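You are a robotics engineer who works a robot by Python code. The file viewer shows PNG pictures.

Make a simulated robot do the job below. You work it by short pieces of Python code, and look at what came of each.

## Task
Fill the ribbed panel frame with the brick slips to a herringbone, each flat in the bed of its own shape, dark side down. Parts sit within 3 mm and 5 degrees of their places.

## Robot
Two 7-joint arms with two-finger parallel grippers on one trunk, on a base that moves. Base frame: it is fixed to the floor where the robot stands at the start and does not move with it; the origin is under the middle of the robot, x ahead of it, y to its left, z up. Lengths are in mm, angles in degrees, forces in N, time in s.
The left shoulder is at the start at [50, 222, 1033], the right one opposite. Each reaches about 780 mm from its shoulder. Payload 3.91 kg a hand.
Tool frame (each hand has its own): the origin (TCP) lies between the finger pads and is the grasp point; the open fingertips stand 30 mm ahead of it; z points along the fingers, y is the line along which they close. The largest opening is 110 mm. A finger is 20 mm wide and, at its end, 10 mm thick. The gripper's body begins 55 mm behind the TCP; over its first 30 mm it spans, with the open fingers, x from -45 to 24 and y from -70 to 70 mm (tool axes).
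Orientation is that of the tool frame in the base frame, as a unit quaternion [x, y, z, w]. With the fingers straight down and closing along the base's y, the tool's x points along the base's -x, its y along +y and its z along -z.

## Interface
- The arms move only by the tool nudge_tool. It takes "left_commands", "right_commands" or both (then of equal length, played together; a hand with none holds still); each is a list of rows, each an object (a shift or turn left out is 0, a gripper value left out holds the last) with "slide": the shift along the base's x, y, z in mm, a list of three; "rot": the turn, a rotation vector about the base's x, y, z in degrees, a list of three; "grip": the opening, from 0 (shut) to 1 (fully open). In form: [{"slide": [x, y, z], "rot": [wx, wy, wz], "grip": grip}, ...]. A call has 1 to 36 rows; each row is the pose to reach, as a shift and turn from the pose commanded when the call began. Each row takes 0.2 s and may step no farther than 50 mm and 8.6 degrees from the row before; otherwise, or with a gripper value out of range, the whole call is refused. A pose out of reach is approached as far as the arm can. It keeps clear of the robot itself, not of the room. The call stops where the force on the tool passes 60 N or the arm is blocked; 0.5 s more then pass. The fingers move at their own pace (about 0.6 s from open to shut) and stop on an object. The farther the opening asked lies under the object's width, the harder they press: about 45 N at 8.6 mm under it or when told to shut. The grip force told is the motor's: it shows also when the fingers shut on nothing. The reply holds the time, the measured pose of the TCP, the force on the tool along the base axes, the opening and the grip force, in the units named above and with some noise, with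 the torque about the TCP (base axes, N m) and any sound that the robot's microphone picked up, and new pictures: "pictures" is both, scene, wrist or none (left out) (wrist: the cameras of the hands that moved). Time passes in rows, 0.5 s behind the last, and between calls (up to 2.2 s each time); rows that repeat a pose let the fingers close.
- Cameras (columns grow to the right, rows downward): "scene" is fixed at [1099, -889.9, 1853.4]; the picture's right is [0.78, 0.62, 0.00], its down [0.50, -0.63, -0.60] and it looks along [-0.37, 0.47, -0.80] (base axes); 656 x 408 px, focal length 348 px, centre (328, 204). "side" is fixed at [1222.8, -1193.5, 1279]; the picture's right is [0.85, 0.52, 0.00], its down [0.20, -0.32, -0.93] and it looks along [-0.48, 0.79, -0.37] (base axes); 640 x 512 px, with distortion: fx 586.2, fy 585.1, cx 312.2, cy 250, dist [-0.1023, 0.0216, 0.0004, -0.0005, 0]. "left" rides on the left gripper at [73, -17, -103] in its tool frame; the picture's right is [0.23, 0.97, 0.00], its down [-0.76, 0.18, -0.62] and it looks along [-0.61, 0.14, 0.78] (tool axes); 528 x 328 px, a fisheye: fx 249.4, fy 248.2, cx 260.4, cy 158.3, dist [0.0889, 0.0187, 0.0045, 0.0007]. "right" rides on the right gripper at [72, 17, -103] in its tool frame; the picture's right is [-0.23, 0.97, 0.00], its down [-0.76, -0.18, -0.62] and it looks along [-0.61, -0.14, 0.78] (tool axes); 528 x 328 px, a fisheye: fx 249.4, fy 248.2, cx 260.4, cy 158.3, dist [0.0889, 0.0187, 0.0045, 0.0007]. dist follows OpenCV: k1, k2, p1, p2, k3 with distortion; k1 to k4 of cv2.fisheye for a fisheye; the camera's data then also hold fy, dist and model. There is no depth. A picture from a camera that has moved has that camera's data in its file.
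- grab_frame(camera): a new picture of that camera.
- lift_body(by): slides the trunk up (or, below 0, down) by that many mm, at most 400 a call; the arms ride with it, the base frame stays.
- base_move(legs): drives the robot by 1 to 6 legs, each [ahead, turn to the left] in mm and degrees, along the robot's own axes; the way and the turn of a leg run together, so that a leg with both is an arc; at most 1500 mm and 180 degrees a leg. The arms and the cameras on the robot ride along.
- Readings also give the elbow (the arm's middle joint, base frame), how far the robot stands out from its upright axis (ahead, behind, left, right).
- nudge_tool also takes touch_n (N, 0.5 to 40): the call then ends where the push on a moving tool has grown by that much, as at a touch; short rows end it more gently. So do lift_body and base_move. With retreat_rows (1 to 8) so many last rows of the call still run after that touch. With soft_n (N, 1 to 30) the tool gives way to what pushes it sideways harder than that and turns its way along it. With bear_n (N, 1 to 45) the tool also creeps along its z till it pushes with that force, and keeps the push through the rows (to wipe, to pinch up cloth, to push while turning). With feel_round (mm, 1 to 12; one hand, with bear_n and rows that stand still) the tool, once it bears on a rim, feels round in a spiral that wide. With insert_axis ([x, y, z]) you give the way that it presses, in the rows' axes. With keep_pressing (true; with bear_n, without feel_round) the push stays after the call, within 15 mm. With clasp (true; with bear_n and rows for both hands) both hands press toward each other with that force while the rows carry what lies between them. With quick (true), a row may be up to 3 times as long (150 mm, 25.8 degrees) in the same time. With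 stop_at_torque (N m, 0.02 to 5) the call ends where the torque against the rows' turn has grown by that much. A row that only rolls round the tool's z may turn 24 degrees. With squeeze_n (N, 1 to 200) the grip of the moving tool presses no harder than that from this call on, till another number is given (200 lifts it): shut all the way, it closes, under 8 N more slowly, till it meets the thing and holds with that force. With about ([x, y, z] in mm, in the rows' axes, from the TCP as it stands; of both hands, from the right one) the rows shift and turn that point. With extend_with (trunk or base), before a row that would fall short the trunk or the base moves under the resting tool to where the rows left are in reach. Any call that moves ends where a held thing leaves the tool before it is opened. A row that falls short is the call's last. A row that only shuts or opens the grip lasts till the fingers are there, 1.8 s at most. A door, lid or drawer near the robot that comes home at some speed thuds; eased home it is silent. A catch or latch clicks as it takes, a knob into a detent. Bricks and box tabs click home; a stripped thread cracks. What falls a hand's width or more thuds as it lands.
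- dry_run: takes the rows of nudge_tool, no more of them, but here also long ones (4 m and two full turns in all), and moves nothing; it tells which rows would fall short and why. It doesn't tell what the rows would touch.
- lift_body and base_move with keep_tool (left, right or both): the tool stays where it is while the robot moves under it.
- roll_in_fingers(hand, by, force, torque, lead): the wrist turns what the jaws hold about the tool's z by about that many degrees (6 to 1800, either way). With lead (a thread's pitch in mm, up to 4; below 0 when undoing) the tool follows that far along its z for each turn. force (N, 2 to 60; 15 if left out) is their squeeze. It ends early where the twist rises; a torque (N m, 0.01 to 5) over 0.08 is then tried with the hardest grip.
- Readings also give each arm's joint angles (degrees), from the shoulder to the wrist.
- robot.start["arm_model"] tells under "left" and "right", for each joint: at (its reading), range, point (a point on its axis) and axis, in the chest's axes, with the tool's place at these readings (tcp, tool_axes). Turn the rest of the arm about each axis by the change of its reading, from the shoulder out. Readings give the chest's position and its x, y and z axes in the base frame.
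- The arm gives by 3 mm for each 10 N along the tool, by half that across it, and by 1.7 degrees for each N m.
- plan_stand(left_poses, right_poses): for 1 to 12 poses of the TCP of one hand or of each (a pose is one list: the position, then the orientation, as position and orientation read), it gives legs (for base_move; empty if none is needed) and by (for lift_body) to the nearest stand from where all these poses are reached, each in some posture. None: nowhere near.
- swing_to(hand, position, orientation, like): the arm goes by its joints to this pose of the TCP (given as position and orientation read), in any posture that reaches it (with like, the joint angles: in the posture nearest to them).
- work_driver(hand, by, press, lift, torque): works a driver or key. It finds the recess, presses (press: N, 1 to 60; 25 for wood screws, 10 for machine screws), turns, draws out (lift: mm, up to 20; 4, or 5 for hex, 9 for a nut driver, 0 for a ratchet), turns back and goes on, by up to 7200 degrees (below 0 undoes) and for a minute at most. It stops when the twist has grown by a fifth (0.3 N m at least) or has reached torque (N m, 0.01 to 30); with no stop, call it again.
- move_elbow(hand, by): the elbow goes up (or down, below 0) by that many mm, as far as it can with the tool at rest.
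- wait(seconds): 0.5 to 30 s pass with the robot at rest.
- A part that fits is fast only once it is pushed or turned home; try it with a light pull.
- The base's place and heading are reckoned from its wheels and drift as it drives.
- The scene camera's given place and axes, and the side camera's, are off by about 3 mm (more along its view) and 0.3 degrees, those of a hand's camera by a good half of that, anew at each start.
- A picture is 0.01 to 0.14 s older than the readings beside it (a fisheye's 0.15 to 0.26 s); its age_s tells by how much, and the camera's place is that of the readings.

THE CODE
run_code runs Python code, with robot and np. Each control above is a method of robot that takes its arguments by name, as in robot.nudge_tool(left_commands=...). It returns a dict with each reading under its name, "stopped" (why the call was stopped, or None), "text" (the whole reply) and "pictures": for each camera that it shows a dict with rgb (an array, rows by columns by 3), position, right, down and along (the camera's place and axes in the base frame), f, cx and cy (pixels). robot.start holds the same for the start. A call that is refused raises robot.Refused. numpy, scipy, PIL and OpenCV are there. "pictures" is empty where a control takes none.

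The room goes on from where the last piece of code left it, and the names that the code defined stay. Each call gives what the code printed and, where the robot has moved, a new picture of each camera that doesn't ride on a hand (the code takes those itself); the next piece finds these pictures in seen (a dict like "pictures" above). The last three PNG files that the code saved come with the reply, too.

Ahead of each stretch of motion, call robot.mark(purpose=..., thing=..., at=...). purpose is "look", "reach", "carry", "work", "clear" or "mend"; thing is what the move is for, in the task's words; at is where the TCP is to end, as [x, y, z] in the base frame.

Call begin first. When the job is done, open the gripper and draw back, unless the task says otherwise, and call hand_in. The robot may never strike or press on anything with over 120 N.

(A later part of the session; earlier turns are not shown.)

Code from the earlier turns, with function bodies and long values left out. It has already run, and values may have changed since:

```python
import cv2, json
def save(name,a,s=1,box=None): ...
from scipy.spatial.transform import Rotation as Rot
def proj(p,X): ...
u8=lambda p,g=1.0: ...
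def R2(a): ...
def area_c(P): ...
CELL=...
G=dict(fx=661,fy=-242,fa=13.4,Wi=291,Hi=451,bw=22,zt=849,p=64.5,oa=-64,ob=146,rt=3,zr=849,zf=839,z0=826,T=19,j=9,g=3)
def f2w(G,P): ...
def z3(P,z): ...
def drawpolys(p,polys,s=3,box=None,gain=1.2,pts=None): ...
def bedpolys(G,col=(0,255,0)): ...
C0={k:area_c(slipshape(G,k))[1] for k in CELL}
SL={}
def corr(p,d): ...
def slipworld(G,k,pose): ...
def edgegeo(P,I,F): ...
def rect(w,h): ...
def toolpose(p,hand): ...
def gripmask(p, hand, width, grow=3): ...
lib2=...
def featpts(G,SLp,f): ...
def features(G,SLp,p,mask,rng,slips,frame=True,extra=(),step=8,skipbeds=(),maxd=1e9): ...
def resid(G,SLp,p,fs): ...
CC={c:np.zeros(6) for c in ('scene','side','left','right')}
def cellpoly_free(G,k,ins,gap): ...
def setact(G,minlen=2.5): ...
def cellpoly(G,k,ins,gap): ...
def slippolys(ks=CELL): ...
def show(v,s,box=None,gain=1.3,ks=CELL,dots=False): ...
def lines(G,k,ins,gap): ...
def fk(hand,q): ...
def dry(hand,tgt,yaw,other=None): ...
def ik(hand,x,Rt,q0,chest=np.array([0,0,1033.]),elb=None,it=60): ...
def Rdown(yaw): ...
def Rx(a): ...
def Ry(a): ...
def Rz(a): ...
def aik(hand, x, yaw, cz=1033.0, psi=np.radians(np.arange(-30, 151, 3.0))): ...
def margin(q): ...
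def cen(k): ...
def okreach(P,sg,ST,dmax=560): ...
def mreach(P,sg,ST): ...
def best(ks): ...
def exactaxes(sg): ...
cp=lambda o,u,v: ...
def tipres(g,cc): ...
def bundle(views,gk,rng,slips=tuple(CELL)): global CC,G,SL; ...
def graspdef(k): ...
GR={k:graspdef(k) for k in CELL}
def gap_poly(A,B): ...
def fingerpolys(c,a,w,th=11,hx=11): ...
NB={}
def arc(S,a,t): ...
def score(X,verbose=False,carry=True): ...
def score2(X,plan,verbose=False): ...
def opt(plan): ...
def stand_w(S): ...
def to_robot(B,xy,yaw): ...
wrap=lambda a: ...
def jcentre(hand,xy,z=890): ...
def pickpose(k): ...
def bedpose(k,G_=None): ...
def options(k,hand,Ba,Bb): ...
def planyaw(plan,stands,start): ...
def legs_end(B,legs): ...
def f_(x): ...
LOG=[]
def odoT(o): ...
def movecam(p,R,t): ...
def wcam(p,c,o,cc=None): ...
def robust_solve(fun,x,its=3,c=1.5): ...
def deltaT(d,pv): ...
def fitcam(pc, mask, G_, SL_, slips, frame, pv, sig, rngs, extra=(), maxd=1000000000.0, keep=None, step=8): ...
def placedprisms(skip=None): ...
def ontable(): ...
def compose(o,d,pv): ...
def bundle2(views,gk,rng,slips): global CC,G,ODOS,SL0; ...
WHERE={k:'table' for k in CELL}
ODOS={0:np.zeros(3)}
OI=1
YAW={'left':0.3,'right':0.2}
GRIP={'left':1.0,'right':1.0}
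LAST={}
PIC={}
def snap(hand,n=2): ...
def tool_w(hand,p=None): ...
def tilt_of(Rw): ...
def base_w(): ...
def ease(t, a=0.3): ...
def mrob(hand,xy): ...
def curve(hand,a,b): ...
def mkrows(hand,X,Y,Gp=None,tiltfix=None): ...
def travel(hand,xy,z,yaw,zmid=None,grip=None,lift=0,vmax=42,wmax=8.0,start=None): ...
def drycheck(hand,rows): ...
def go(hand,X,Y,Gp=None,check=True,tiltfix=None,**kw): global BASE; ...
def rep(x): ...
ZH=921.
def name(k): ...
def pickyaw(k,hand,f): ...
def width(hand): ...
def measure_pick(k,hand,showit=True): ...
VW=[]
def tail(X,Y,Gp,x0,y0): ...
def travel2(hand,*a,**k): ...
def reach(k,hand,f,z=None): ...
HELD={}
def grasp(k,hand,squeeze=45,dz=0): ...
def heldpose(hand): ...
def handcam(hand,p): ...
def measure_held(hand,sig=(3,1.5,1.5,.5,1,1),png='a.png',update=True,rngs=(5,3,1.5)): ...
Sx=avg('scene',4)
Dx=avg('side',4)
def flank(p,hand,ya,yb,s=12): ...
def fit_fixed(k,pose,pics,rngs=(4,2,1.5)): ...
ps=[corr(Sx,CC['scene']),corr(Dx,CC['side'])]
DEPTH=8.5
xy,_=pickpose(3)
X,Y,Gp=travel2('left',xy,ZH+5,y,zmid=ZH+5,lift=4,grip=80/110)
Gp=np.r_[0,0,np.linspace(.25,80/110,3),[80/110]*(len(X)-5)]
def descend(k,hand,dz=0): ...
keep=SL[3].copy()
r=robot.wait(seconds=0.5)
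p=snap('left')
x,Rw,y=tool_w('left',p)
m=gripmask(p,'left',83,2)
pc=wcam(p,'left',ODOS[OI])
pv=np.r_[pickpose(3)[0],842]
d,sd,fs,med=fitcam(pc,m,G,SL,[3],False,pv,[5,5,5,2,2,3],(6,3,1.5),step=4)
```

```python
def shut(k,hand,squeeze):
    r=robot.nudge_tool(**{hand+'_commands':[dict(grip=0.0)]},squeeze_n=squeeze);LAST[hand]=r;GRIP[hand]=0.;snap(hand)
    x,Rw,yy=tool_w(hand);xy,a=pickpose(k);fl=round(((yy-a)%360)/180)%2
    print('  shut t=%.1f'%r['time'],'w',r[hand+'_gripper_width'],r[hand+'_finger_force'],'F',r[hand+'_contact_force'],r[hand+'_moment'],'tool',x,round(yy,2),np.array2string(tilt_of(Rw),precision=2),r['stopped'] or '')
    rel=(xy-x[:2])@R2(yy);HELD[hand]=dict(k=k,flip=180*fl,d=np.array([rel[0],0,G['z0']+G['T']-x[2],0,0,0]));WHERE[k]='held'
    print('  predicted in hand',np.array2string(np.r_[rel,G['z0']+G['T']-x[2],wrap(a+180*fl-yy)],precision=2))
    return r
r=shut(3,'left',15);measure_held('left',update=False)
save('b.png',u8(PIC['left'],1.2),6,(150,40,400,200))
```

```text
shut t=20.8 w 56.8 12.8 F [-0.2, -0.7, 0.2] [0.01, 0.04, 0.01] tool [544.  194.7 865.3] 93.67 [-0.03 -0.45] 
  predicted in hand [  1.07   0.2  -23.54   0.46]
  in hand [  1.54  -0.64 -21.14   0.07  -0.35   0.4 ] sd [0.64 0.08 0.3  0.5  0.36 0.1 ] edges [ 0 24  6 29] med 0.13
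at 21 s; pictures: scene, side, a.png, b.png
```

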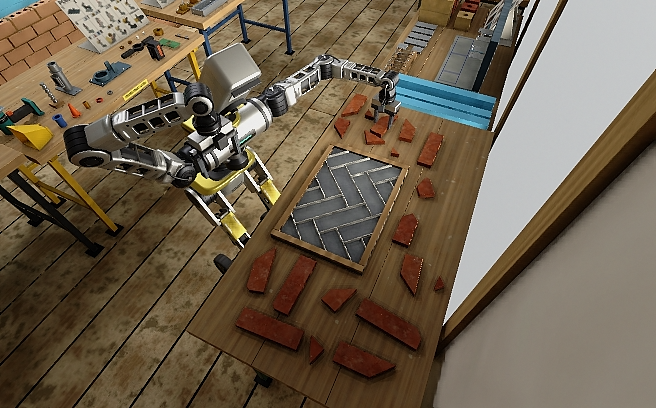

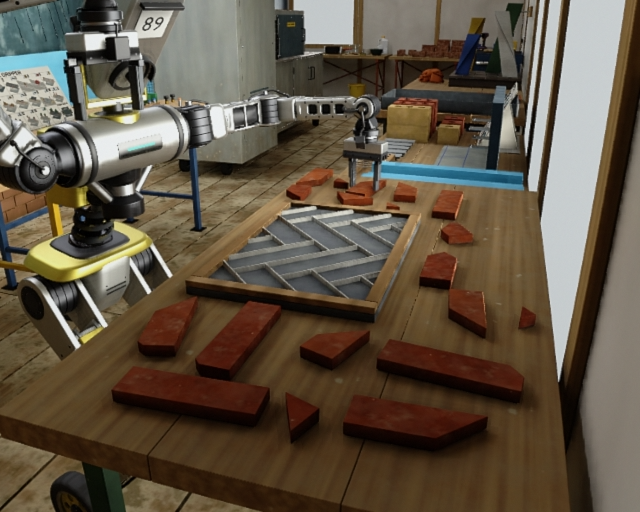

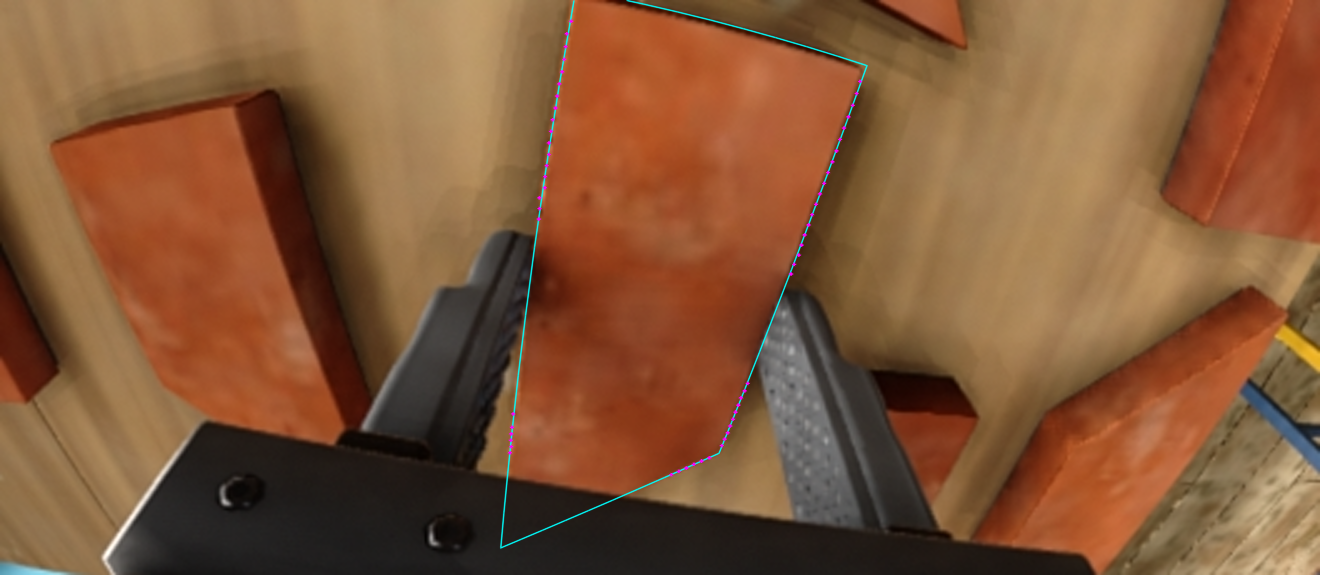

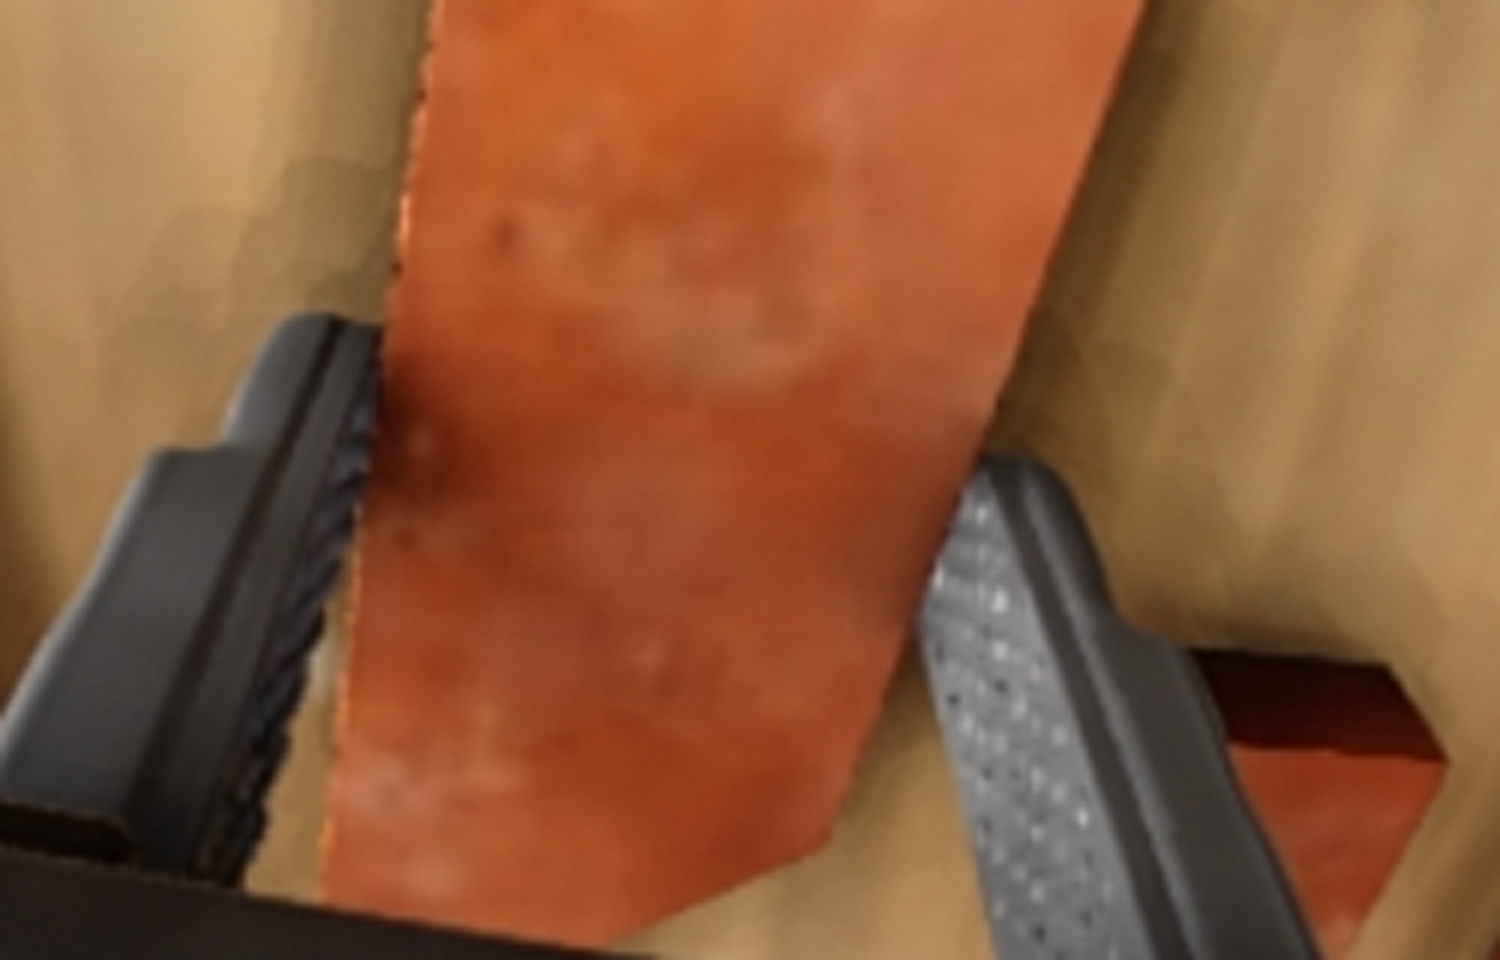

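```python
lib2=lib2.replace("        add(sub('slip',k,P,I,F,h>3,1)","        add(sub('slip',k,P,I,F,(h>=0)&(h<=3),.7),RED,-1,5,0.6,k,True)\n        add(sub('slip',k,P,I,F,h>3,1)");exec(lib2)
lib6=r'''
EST={};CT={'left':None,'right':None};UNSURE=set()
def heldmask(hand,p,grow=5):
    m=np.zeros((328,528),np.uint8)
    if hand in HELD:
        H=HELD[hand];P=slipworld(G,H['k'],heldpose(hand));Q=np.concatenate([np.linspace(P[i],P[(i+1)%len(P)],12) for i in range(len(P))]);pc=handcam(hand,p)
        for z in np.linspace(H['d'][2],H['d'][2]-G['T'],6): cv2.fillPoly(m,[np.round(proj(pc,z3(Q,z))).astype(np.int32)],1)
    return cv2.dilate(m,np.ones((2*grow+1,2*grow+1),np.uint8))>0
def fullmask(hand,p): return gripmask(p,hand,width(hand)+3.5,2)|heldmask(hand,p)
def rep_tool(hand,p=None):
    Rt,t=toolpose(p or PIC[hand],hand);R,tt=odoT(ODOS[OI]);return R@t+tt,R@Rt
def tool_w(hand,p=None):
    x,Rw=rep_tool(hand,p)
    if p is None and hand in EST and EST[hand]['p'] is PIC[hand]: R,t=EST[hand]['T'];x=R@x+t;Rw=R@Rw
    M=Rw@Rdown(0).T;y=np.degrees(np.arctan2(M[1,0]-M[0,1],M[0,0]+M[1,1]));y=YAW[hand]+wrap(y-YAW[hand])
    return x,Rw,y
def cam_est(hand): return movecam(wcam(PIC[hand],hand,ODOS[OI]),*EST[hand]['T'])
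def localize(hand,rngs=(9,6,3,1.5),maxd=400,png=None,tag=None,sig=(5,5,2,.3,.3,.7)):
    p=PIC[hand];m=fullmask(hand,p);pc=wcam(p,hand,ODOS[OI]);x,_=rep_tool(hand);pv=np.r_[x[:2],845.]
    sl=[k for k in ontable() if k not in UNSURE];ex=placedprisms()+[(slipworld(G,k,SL[k]),G['z0'],G['z0']+G['T']) for k in ontable() if k in UNSURE]
    d,sd,fs,med=fitcam(pc,m,G,SL,sl,True,pv,sig,rngs,ex,maxd=maxd,step=6)
    EST[hand]=dict(p=p,T=deltaT(d,pv),d=d,sd=sd,med=med,n=sum(len(f['q']) for f in fs));x,Rw,y=tool_w(hand);YAW[hand]=y
    print('  seen at',x,round(y,2),'tilt',np.array2string(tilt_of(Rw),precision=2),'| vs reported',np.array2string(d,precision=2),'sd',np.array2string(sd,precision=2),'n',EST[hand]['n'],'med',round(med,2))
    if tag: VW.append(dict(c=hand,p=p,mask=m,o=OI,slips=sl,extra=ex,tag=tag,d=d,pv=pv))
    if png: save(png,drawpolys(cam_est(hand),(bedpolys(G) if tag and tag[0]!='pick' else [])+slippolys(ontable()),2.5,(0,0,528,230),1.1,np.vstack([f['q'] for f in fs]) if fs else None))
    return x,Rw,y
def mkrows(hand,X,Y,Gp=None,tiltfix=None,E=None):
    x0,Rw,y0=tool_w(hand);R,_=odoT(ODOS[OI]);rows=[];n=len(X);E=np.zeros(3) if E is None else np.radians(E)
    for i in range(n):
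        fr=(i+1)/n if tiltfix is None else tiltfix[i];a=Y[i]-y0
        rv=(Rot.from_euler('z',a,degrees=True)*Rot.from_rotvec(E*fr)).as_rotvec(degrees=True)
        if abs(a)>150:
            ax=rv/np.linalg.norm(rv);an=np.linalg.norm(rv)
            if ax[2]*a<0: ax,an=-ax,360-an
            rv=ax*an
        row=dict(slide=np.round(R.T@(X[i]-x0),2).tolist(),rot=np.round(R.T@rv,3).tolist())
        if Gp is not None: row['grip']=float(np.clip(round(Gp[i],4),0,1))
        rows.append(row)
    return rows
AIM={}
def go(hand,X,Y,Gp=None,check=True,tiltfix=None,E=None,**kw):
    rows=mkrows(hand,X,Y,Gp,tiltfix,E)
    if check:
        t=drycheck(hand,rows)
        if 'every row' not in t: raise RuntimeError('dry run: '+t)
    r=robot.nudge_tool(**{hand+'_commands':rows},**kw);LAST[hand]=r;LOG.append({k:v for k,v in r.items() if k!='pictures'})
    YAW[hand]=Y[-1];AIM[hand]=np.r_[X[-1],Y[-1]]
    if Gp is not None: GRIP[hand]=Gp[-1]
    snap(hand);x,Rw,y=tool_w(hand)
    extra=[l for l in r['text'].split('\n') if not any(l.startswith(s) for s in ('time','left_','right_','left joints','right joints','trunk','robot x','stands','chest'))]
    print('  %s %d rows t=%.1f aim'%(hand,len(rows),r['time']),AIM[hand],'reported',x,round(y,1),np.array2string(tilt_of(Rw),precision=2),'F',r[hand+'_contact_force'],'w',r[hand+'_gripper_width'],r[hand+'_finger_force'],'q',np.round(r[hand+'_joint angles']).astype(int),'elb z',r[hand+'_elbow'][2],r['stopped'] or '',*extra)
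    return r
def bedtarget(hand,yaw_hint):
    # TCP place and yaw that put the held slip on the middle of its bed, and TCP height with the slip on the floor
    H=HELD[hand];k=H['k'];xy,a=bedpose(k);y=a+H['flip']+H.get('f2',0)-H['d'][5];y=yaw_hint+wrap(y-yaw_hint)
    return xy-H['d'][:2]@R2(y).T,y,G['zf']+G['T']-H['d'][2]
def placeyaw(hand):
    k=HELD[hand]['k'];B=base_w();c=jcentre(hand,to_robot(B,bedpose(k)[0],0)[0])[0]+B[2];return bedtarget(hand,c)[1]
def carry(hand,hover=31):
    k=HELD[hand]['k'];y=placeyaw(hand);xy,y,z=bedtarget(hand,y)
    robot.mark(purpose='carry',thing=name(k),at=rep(np.r_[xy,z]))
    return go(hand,*travel2(hand,xy,z+hover,y,zmid=z+44,lift=4,vmax=38,wmax=7.5))
'''
exec(lib6)
G['j']=7.95;G['g']=1.4;UNSURE={19}
measure_held('left',png=None);localize('left')
carry('left');measure_held('left',png='b.png');localize('left',png='a.png',tag=('bed',3));print(bedtarget('left',YAW['left']))
```

```text
in hand [  2.32  -0.46 -22.36   0.03  -0.47   0.39] sd [0.13 0.08 0.24 0.49 0.24 0.1 ] edges [15 24  6 29] med 0.09
  seen at [538.9 195.6 863.6] 93.73 tilt [ 0.05 -0.36] | vs reported [-5.03  0.95 -1.72  0.1  -0.09  0.07] sd [0.13 0.11 0.09 0.11 0.05 0.04] n 198 med 0.23
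  left 15 rows t=24.3 aim [621.  -64.7 910.5  57.9] reported [625.  -66.6 911.2] 58.1 [-0.22 -0.28] F [0.1, 0.2, -3.5] w 56.8 12.9 q [102  66 -92 106 -82  97 -81] elb z 1063.8 
  in hand [  2.23  -0.4  -22.5    0.02  -0.39   0.58] sd [0.14 0.08 0.24 0.49 0.24 0.1 ] edges [15 25  7 29] med 0.13
  seen at [623.3 -65.5 909.7] 58.09 tilt [-0.36 -0.35] | vs reported [-1.8   1.05 -1.45 -0.06  0.14  0.  ] sd [0.21 0.16 0.15 0.14 0.11 0.03] n 171 med 0.29
(array([621.1, -64.6]), np.float64(57.720053891288934), np.float64(879.6754682769122))
at 24 s; pictures: scene, side, b.png, a.png
```

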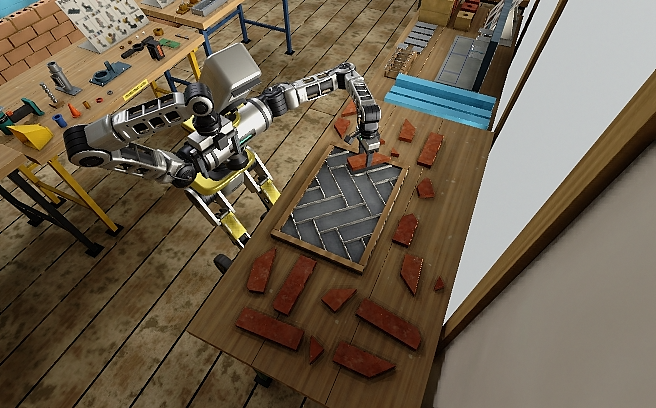

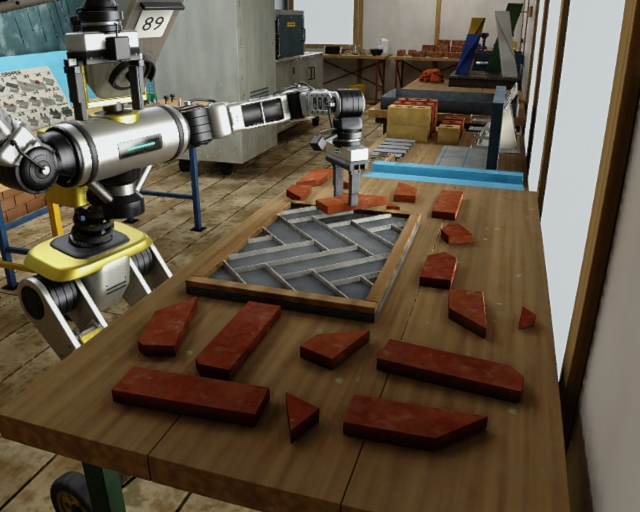

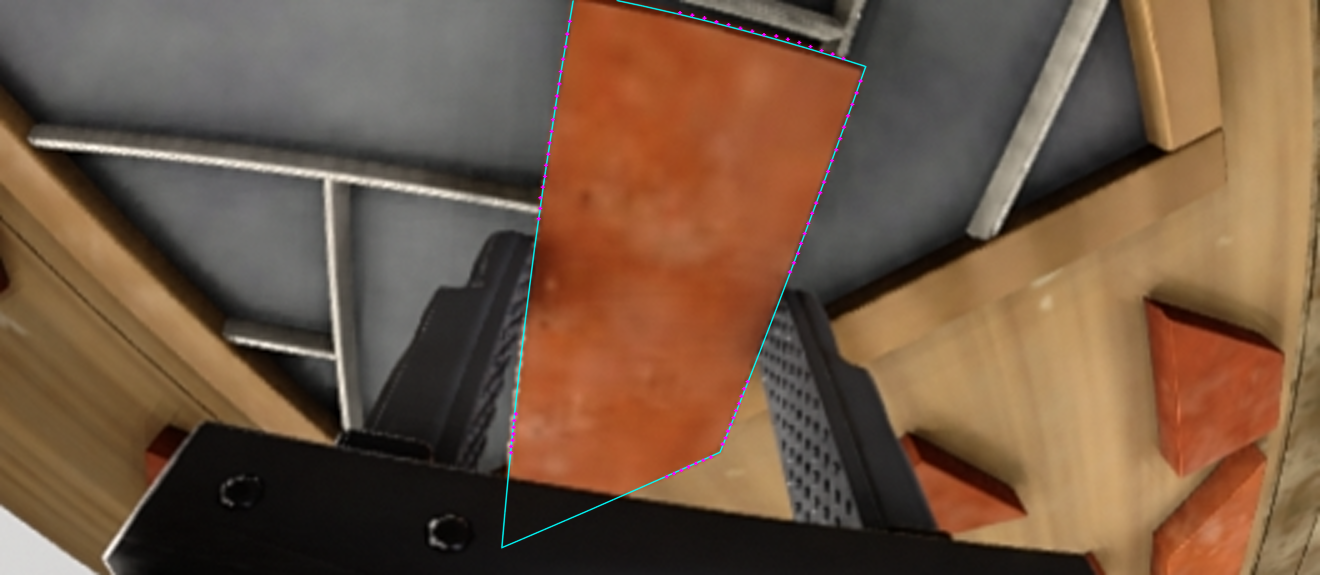

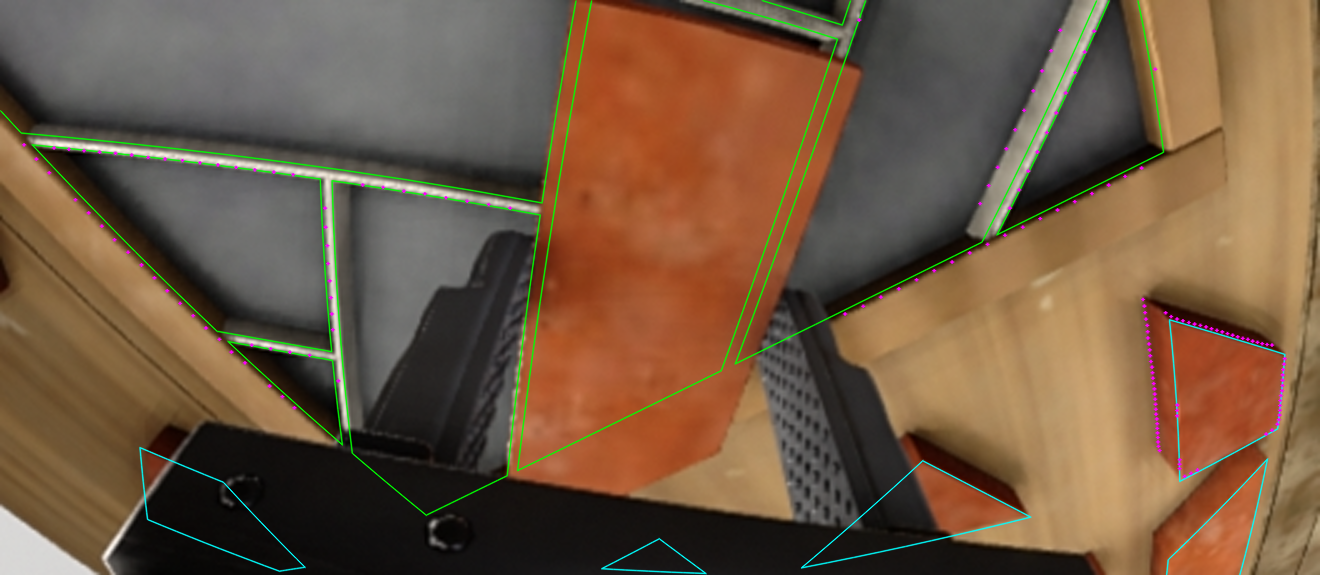

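```python
pc=cam_est('left')
def ortho_frame(pc,z,a0,a1,b0,b1,s=6,gain=1.3):
    A,B=np.meshgrid(np.arange(a0,a1,1/s),np.arange(b1,b0,-1/s));uv=proj(pc,z3(f2w(G,np.stack([A,B],-1)),z)).astype(np.float32)
    im=np.clip(cv2.remap(np.float32(pc['rgb']),uv[...,0],uv[...,1],cv2.INTER_CUBIC)*gain,0,255).astype(np.uint8)
    for k in CELL: cv2.polylines(im,[np.round((cellpoly(G,k,G['rt']/2,0)-[a0,b1])*[s,-s]*16).astype(np.int32)],True,(0,255,0),1,cv2.LINE_AA,4)
    return im
save('a.png',ortho_frame(pc,G['zr'],-175,175,50,260,4.5))
save('b.png',u8(PIC['left'],1.5),10,(220,0,360,50))
save('c.png',np.hstack([cv2.resize(u8(PIC['left'],1.3)[b[1]:b[3],b[0]:b[2]],None,fx=9,fy=9,interpolation=cv2.INTER_CUBIC) for b in ((380,10,480,110),(80,50,160,150))]))
```

```text
at 24 s; pictures: a.png, b.png, c.png
```

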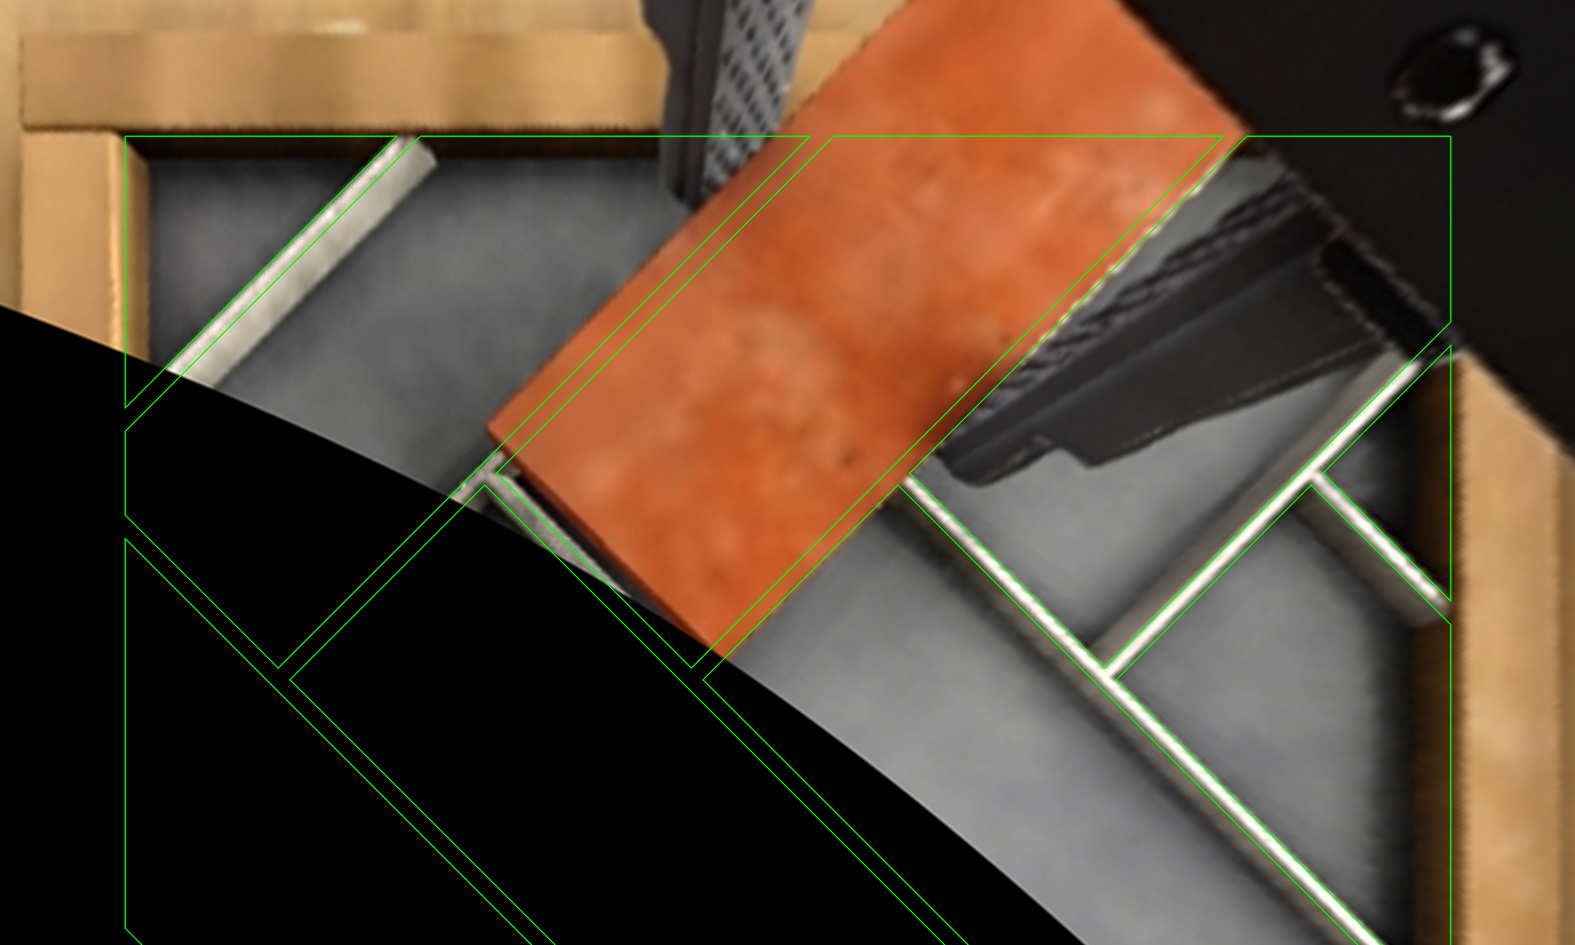

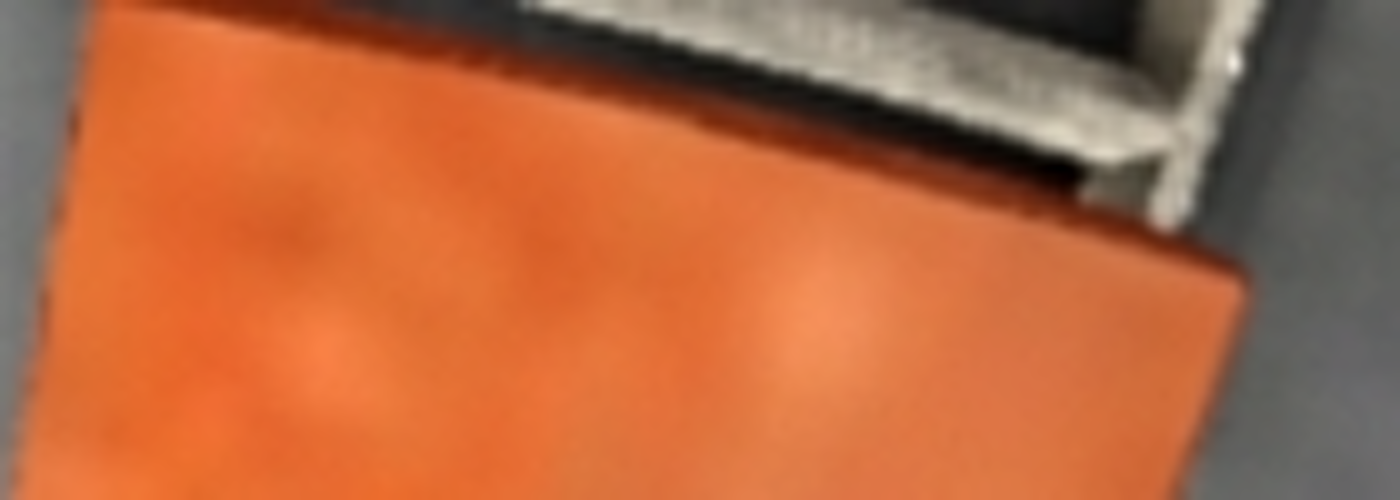

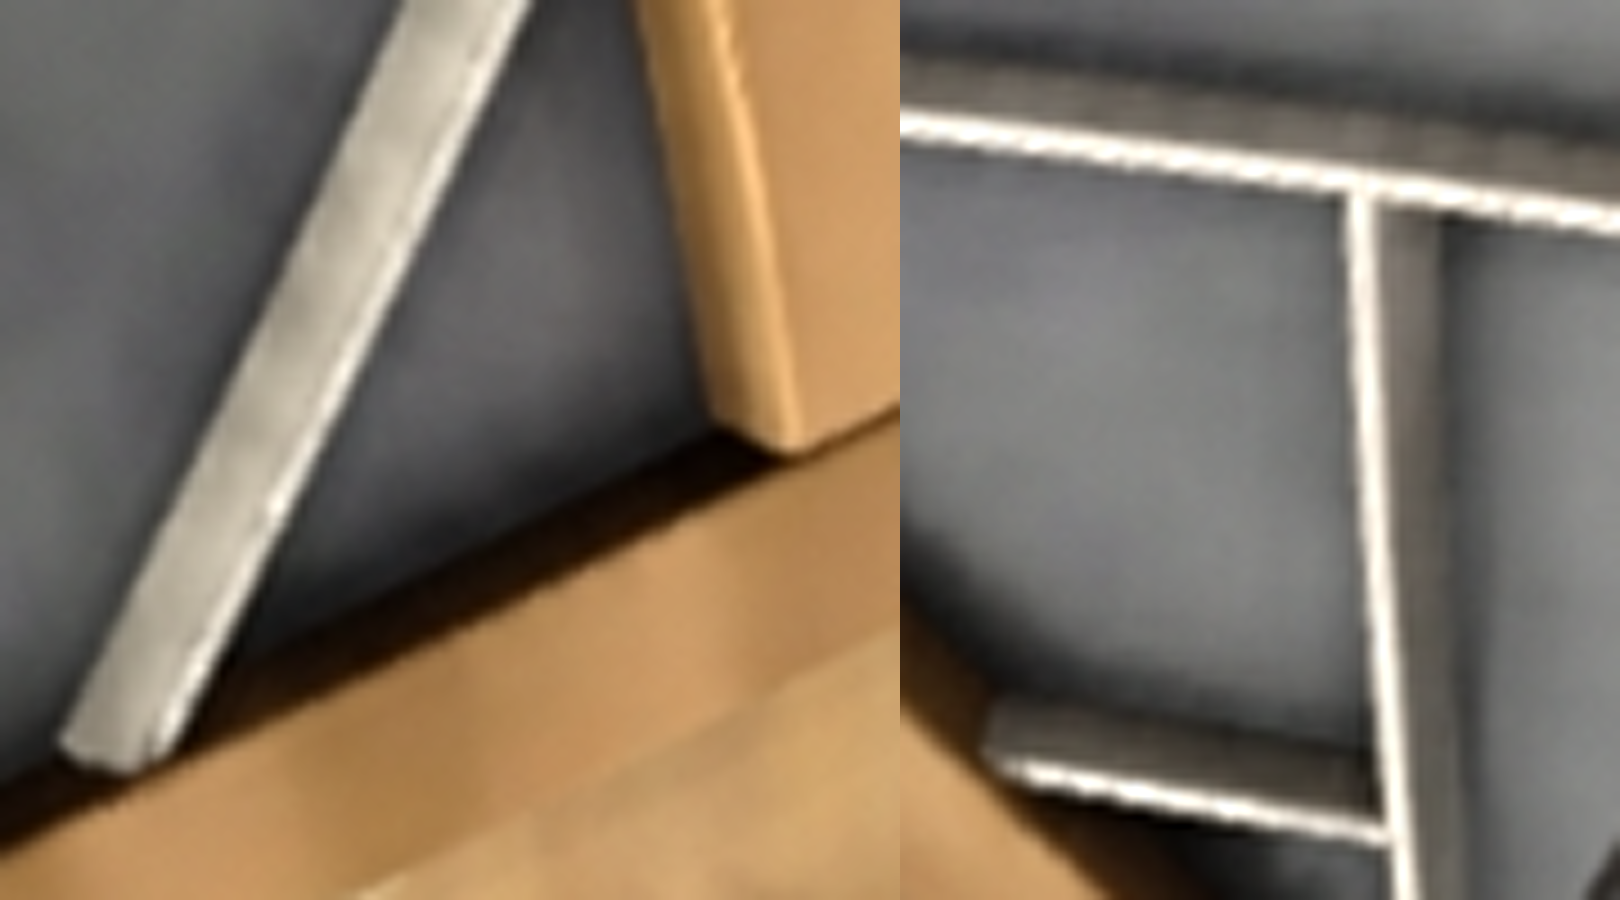

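```python
lib2=lib2.replace("(h>=0)&(h<=3),.7)","(h>=0)&(h<=1.3),.7)").replace("add(sub('slip',k,P,I,F,h>3,1)","add(sub('slip',k,P,I,F,h>1.3,1)");exec(lib2)
G['rt']=3.0
lib7=r'''
def slip_w(hand):
    # grip point at the slip's underside, its yaw and its tilt, in the world
    H=HELD[hand];x,Rw,y=tool_w(hand);M=Rw@Rdown(0).T;Rs=M@Rot.from_euler('xyz',H['d'][3:],degrees=True).as_matrix()
    return x+M@H['d'][:3]-Rs[:,2]*G['T'],y+H['d'][5],np.degrees(np.arcsin(Rs[:2,2]))
def bederr(hand):
    H=HELD[hand];b,y,tl=slip_w(hand);xy,a=bedpose(H['k']);return b-np.r_[xy,G['zf']],wrap(y-a-H['flip']-H.get('f2',0)),tl
def nbs(k): return [j for j in NB[k] if WHERE[j]=='bed']
def stopheight(hand):
    # height of the slip's underside over the floor at which the fingers would touch something
    H=HELD[hand];k=H['k'];dep=30+H['d'][2];tip=G['T']-dep
    return (G['T']-tip if nbs(k) else max(0,(G['zt'] if k in BORDERF else G['zr'])-G['zf']-tip))
def lower(hand,extra=None,touch=4.5):
    k=HELD[hand]['k'];e,ey,tl=bederr(hand);x0,_,y0=tool_w(hand);hs=stopheight(hand)
    if extra is None: extra=-0.6 if hs<0.3 else 0.6
    dz=e[2]-hs-extra;print('  off bed',np.array2string(e,precision=2),round(ey,2),'slip tilt',np.array2string(tl,precision=2),'stop height',round(hs,1),'neighbours',nbs(k))
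    n=max(2,int(np.ceil((dz-4)/5)));s=np.r_[np.linspace(0,dz-4,n+1)[1:],dz-1.8,dz-.5,dz] if dz>6 else np.array([.4,.75,.93,1])*dz
    h=np.clip(np.arange(1,len(s)+1)/2.5,0,1);X=np.c_[x0[:2]-h[:,None]*e[:2],x0[2]-s];Y=y0-h*ey
    E=np.array([tl[1],-tl[0],0]) if np.hypot(*tl)>.5 else None
    return go(hand,X,Y,None,tiltfix=h,E=E,touch_n=touch)
'''
exec(lib7)
BORDERF=[k for k in CELL if any(gap_poly(F,rect(G['Wi'],G['Hi']))<area_c(F)[0]-.5 for F in fingerpolys(*GR[k],th=18,hx=12))];print(BORDERF)
measure_held('left',png=None);localize('left');lower('left')
measure_held('left',png='b.png');localize('left',png='a.png',tag=('down',3));print(bederr('left'))
```

```text
[1, 5, 6, 10, 11, 15, 16, 17, 18, 19]
  in hand [  3.32  -0.36 -22.85  -0.02   0.07   0.61] sd [0.07 0.08 0.23 0.49 0.21 0.09] edges [18 26  6 29] med 0.08
  seen at [623.6 -65.9 909.9] 58.03 tilt [-0.41 -0.31] | vs reported [-1.58  0.66 -1.28 -0.03  0.18 -0.06] sd [0.16 0.13 0.13 0.13 0.09 0.03] n 173 med 0.2
  off bed [ 2.77 -0.6  29.81] 0.35 slip tilt [0.43 0.38] stop height 0 neighbours []
  left 9 rows t=26.2 aim [620.9 -65.3 879.5  57.7] reported [623.2 -65.2 881.4] 57.6 [ 0.19 -0.  ] F [0.5, -0.6, -1.6] w 56.9 13.0 q [100  67 -96 108 -85  92 -81] elb z 1058.0 
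  in hand [  3.09  -0.55 -22.66  -0.02  -0.27   0.44] sd [0.08 0.11 0.25 0.49 0.24 0.13] edges [17 25  6 30] med 0.14
  seen at [620.3 -64.5 881.1] 57.55 tilt [0.16 0.08] | vs reported [-2.91  0.75 -0.24  0.08  0.03 -0.04] sd [0.1  0.12 0.14 0.11 0.08 0.03] n 152 med 0.21
(array([-0. ,  0.9,  1.3]), np.float64(-0.3087193555919612), array([-0.3, -0.3]))
at 26 s; pictures: scene, side, b.png, a.png
```

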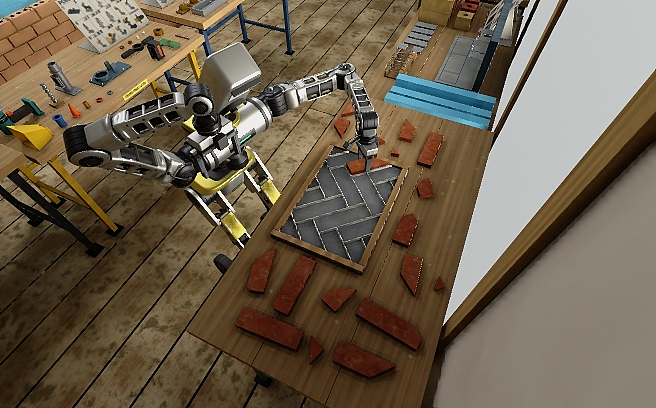

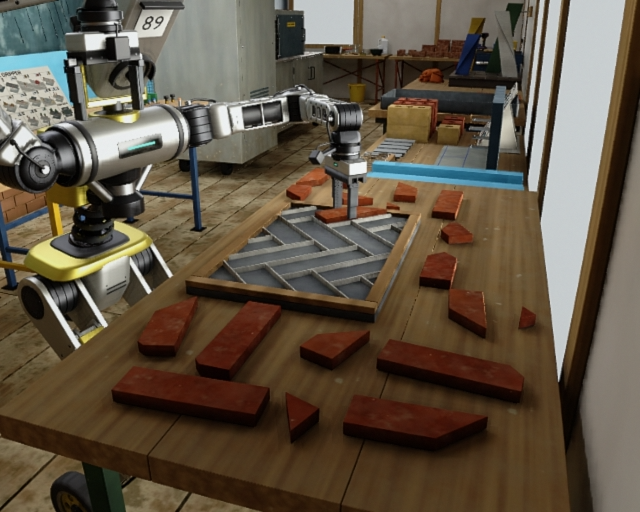

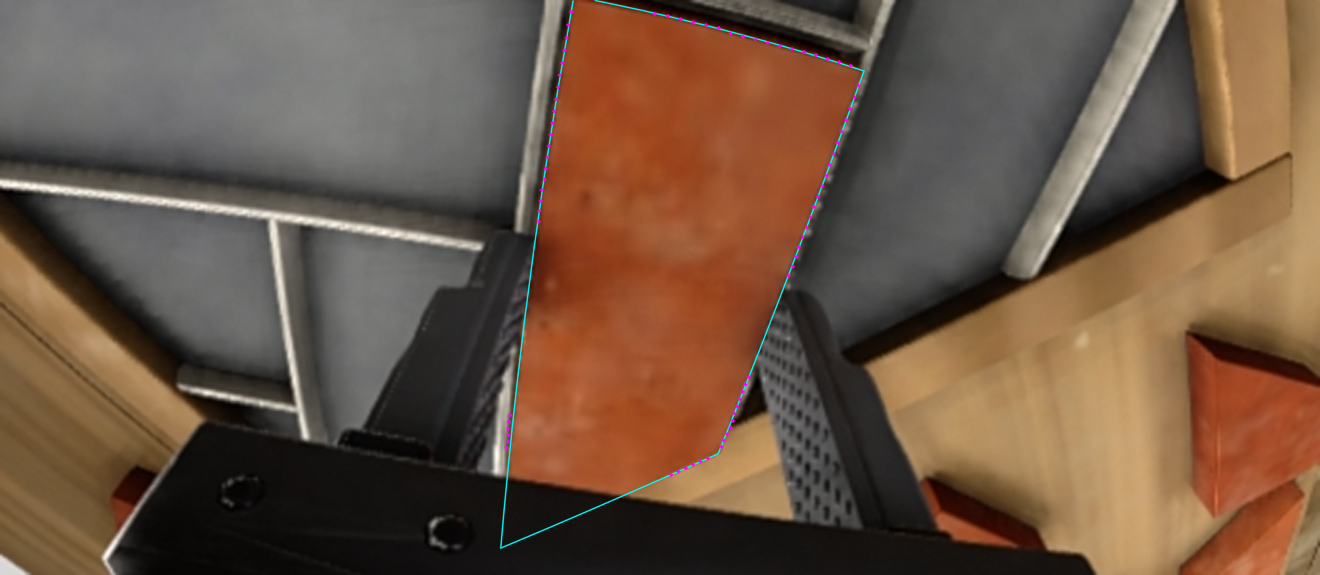

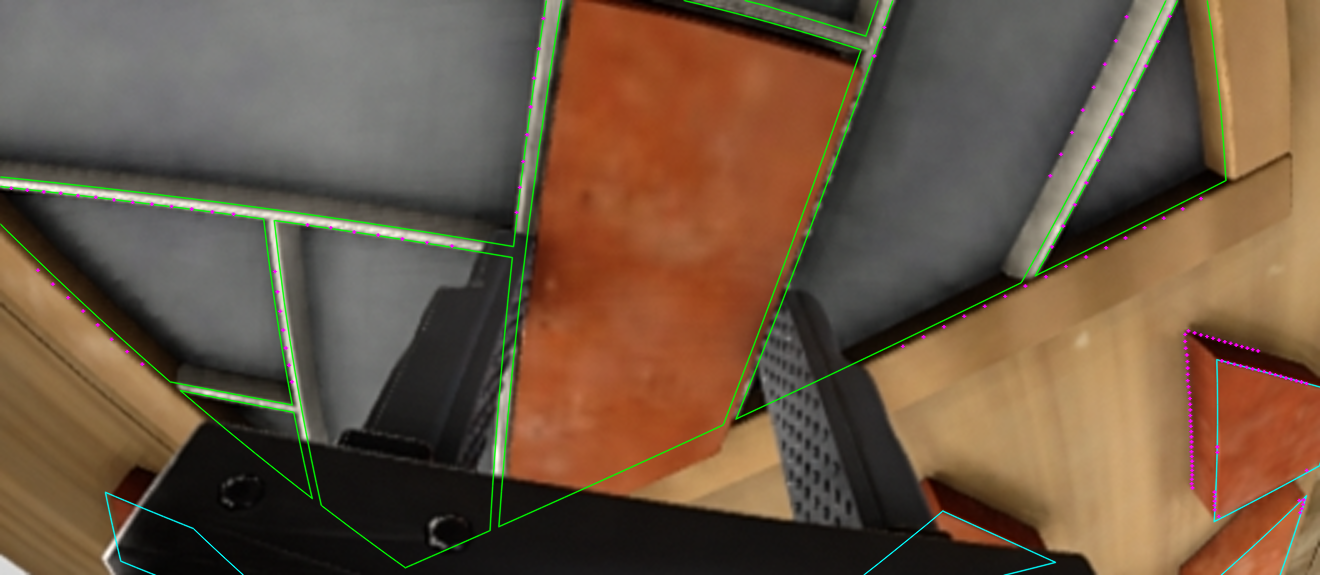

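```python
lib8=r'''
def homepose(k): return np.r_[f2w(G,C0[k]),G['fa']]
def release(hand,ztop=None):
    H=HELD[hand];k=H['k'];x0,_,y0=tool_w(hand);z=ztop or ZH;g=(GR[k][2]+12)/110
    u=np.array([0,.12,.45,.8,.96,1]);X=np.c_[np.tile(x0[:2],(6,1)),x0[2]+u*(z-x0[2])]
    robot.mark(purpose='clear',thing=name(k),at=rep(X[-1]))
    r=go(hand,X,np.full(6,y0),np.full(6,g));HELD.pop(hand);WHERE[k]='bed';SL[k]=homepose(k);return r
RESULT={}
def check_placed(k,pcs,png=None,sig=(4,4,4,3,3,3),rngs=(7,4,2,1.5),quiet=False):
    g=dict(G);g['z0']=G['zf'];g['fx']=1e5;S={k:homepose(k)};pv=np.r_[f2w(G,cen(k)),G['zf']+G['T']];d=np.zeros(6);sig=np.array(sig,float)
    ex=placedprisms(k)
    for rng in rngs:
        A=[]
        for pc,m in pcs:
            fs=[f for f in features(g,S,movecam(pc,*deltaT(d,pv)),m,rng,[k],False,ex,step=4) if f['top'][0]>0]
            if fs: A.append((pc,np.vstack([featpts(g,S,f)[0] for f in fs]),np.vstack([f['q'] for f in fs]),np.vstack([f['n'] for f in fs]),np.concatenate([f['I'] for f in fs])))
        if not A: print('  not seen');return None
        sc=max(.3,rng*.2);fun=lambda x:(np.concatenate([((proj(movecam(pc,*deltaT(x,pv)),X)-q)*n).sum(1)/sc for pc,X,q,n,_ in A]),x/sig*2)
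        d,sd=robust_solve(fun,d)
    if not quiet: print('  slip %d off its place (x y z, tilt tilt yaw)'%k,np.array2string(-d,precision=2),'sd',np.array2string(sd*2,precision=2),'edges',np.bincount(np.concatenate([a[4] for a in A])),'med',round(np.median(np.abs(fun(d)[0]))*sc,2))
    if png: save(png,drawpolys(pcs[0][0],[(z3(slipworld(G,k,homepose(k)),G['zf']+G['T']),(0,255,255))],2.5,(0,0,528,230),1.1,A[0][2]))
    RESULT[k]=(-d,sd*2);return -d
def verify(k,hand,png='a.png'):
    localize(hand,tag=('after',k));return check_placed(k,[(cam_est(hand),fullmask(hand,PIC[hand]))],png)
'''
exec(lib8)
release('left');verify(3,'left')
# compare the right arm's ways to its first slip
xy,_=pickpose(13);y=pickyaw(13,'right',180);B=base_w();xr,yr=to_robot(B,xy,y);print(xr,yr)
q,el,ps=aik('right',[*xr,965],yr);q0=np.array(LAST['left']['right_joint angles'])
for i in range(10,45,5):
    P=np.array([fk('right',q0+(q[i]-q0)*s)[0] for s in np.linspace(0,1,11)])+[0,0,1033];print(ps[i],q[i],el[i],'min z',P[:,2].min().round(),'dev',np.linalg.norm(P-np.linspace(P[0],P[-1],11),axis=1).max().round())
```

```text
left 6 rows t=28.1 aim [620.3 -64.5 921.   57.5] reported [622.4 -64.7 919.3] 57.5 [0.03 0.02] F [0.3, -0.3, 0.3] w 68.1 0.0 q [104  66 -92 107 -82  98 -82] elb z 1068.5 
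  seen at [619.5 -65.2 919.2] 57.58 tilt [0.16 0.21] | vs reported [-2.76 -0.26 -0.16  0.19 -0.13  0.07] sd [0.1  0.1  0.13 0.12 0.08 0.03] n 220 med 0.26
  slip 3 off its place (x y z, tilt tilt yaw) [-0.28 -0.29  0.93  0.16 -0.58 -0.68] sd [0.11 0.16 0.34 0.66 0.61 0.08] edges [11 62 30 41] med 0.29
[ 558.5 -373.6] -162.65342188656942
0.0 [129.5  12.9 169.5  51.7  -0.   76.7 -33.9] [ 285.6  292.3 1202. ] min z 754.0 dev 665.0
14.999999999999998 [ 130.    19.3 -177.    51.7  -15.    77.5  -27.2] [ 278.3  319.8 1198.3] min z 849.0 dev 176.0
29.999999999999996 [ 128.8   25.7 -163.    51.7  -29.7   80.   -20.9] [ 273.1  345.8 1187.6] min z 874.0 dev 161.0
45.0 [ 125.7   31.5 -148.    51.7  -43.9   84.   -15.6] [ 270.4  368.7 1170.7] min z 895.0 dev 172.0
59.99999999999999 [ 120.7   36.4 -131.6   51.7  -57.6   89.1  -11.4] [ 270.3  386.8 1148.6] min z 912.0 dev 187.0
75.0 [ 113.9   39.9 -113.8   51.7  -70.9   95.1   -8.5] [ 272.8  399.  1122.8] min z 927.0 dev 201.0
90.0 [105.7  41.5 -94.9  51.7 -84.2 101.6  -7. ] [ 277.9  404.4 1095.2] min z 937.0 dev 213.0
at 28 s; pictures: scene, side, a.png
```

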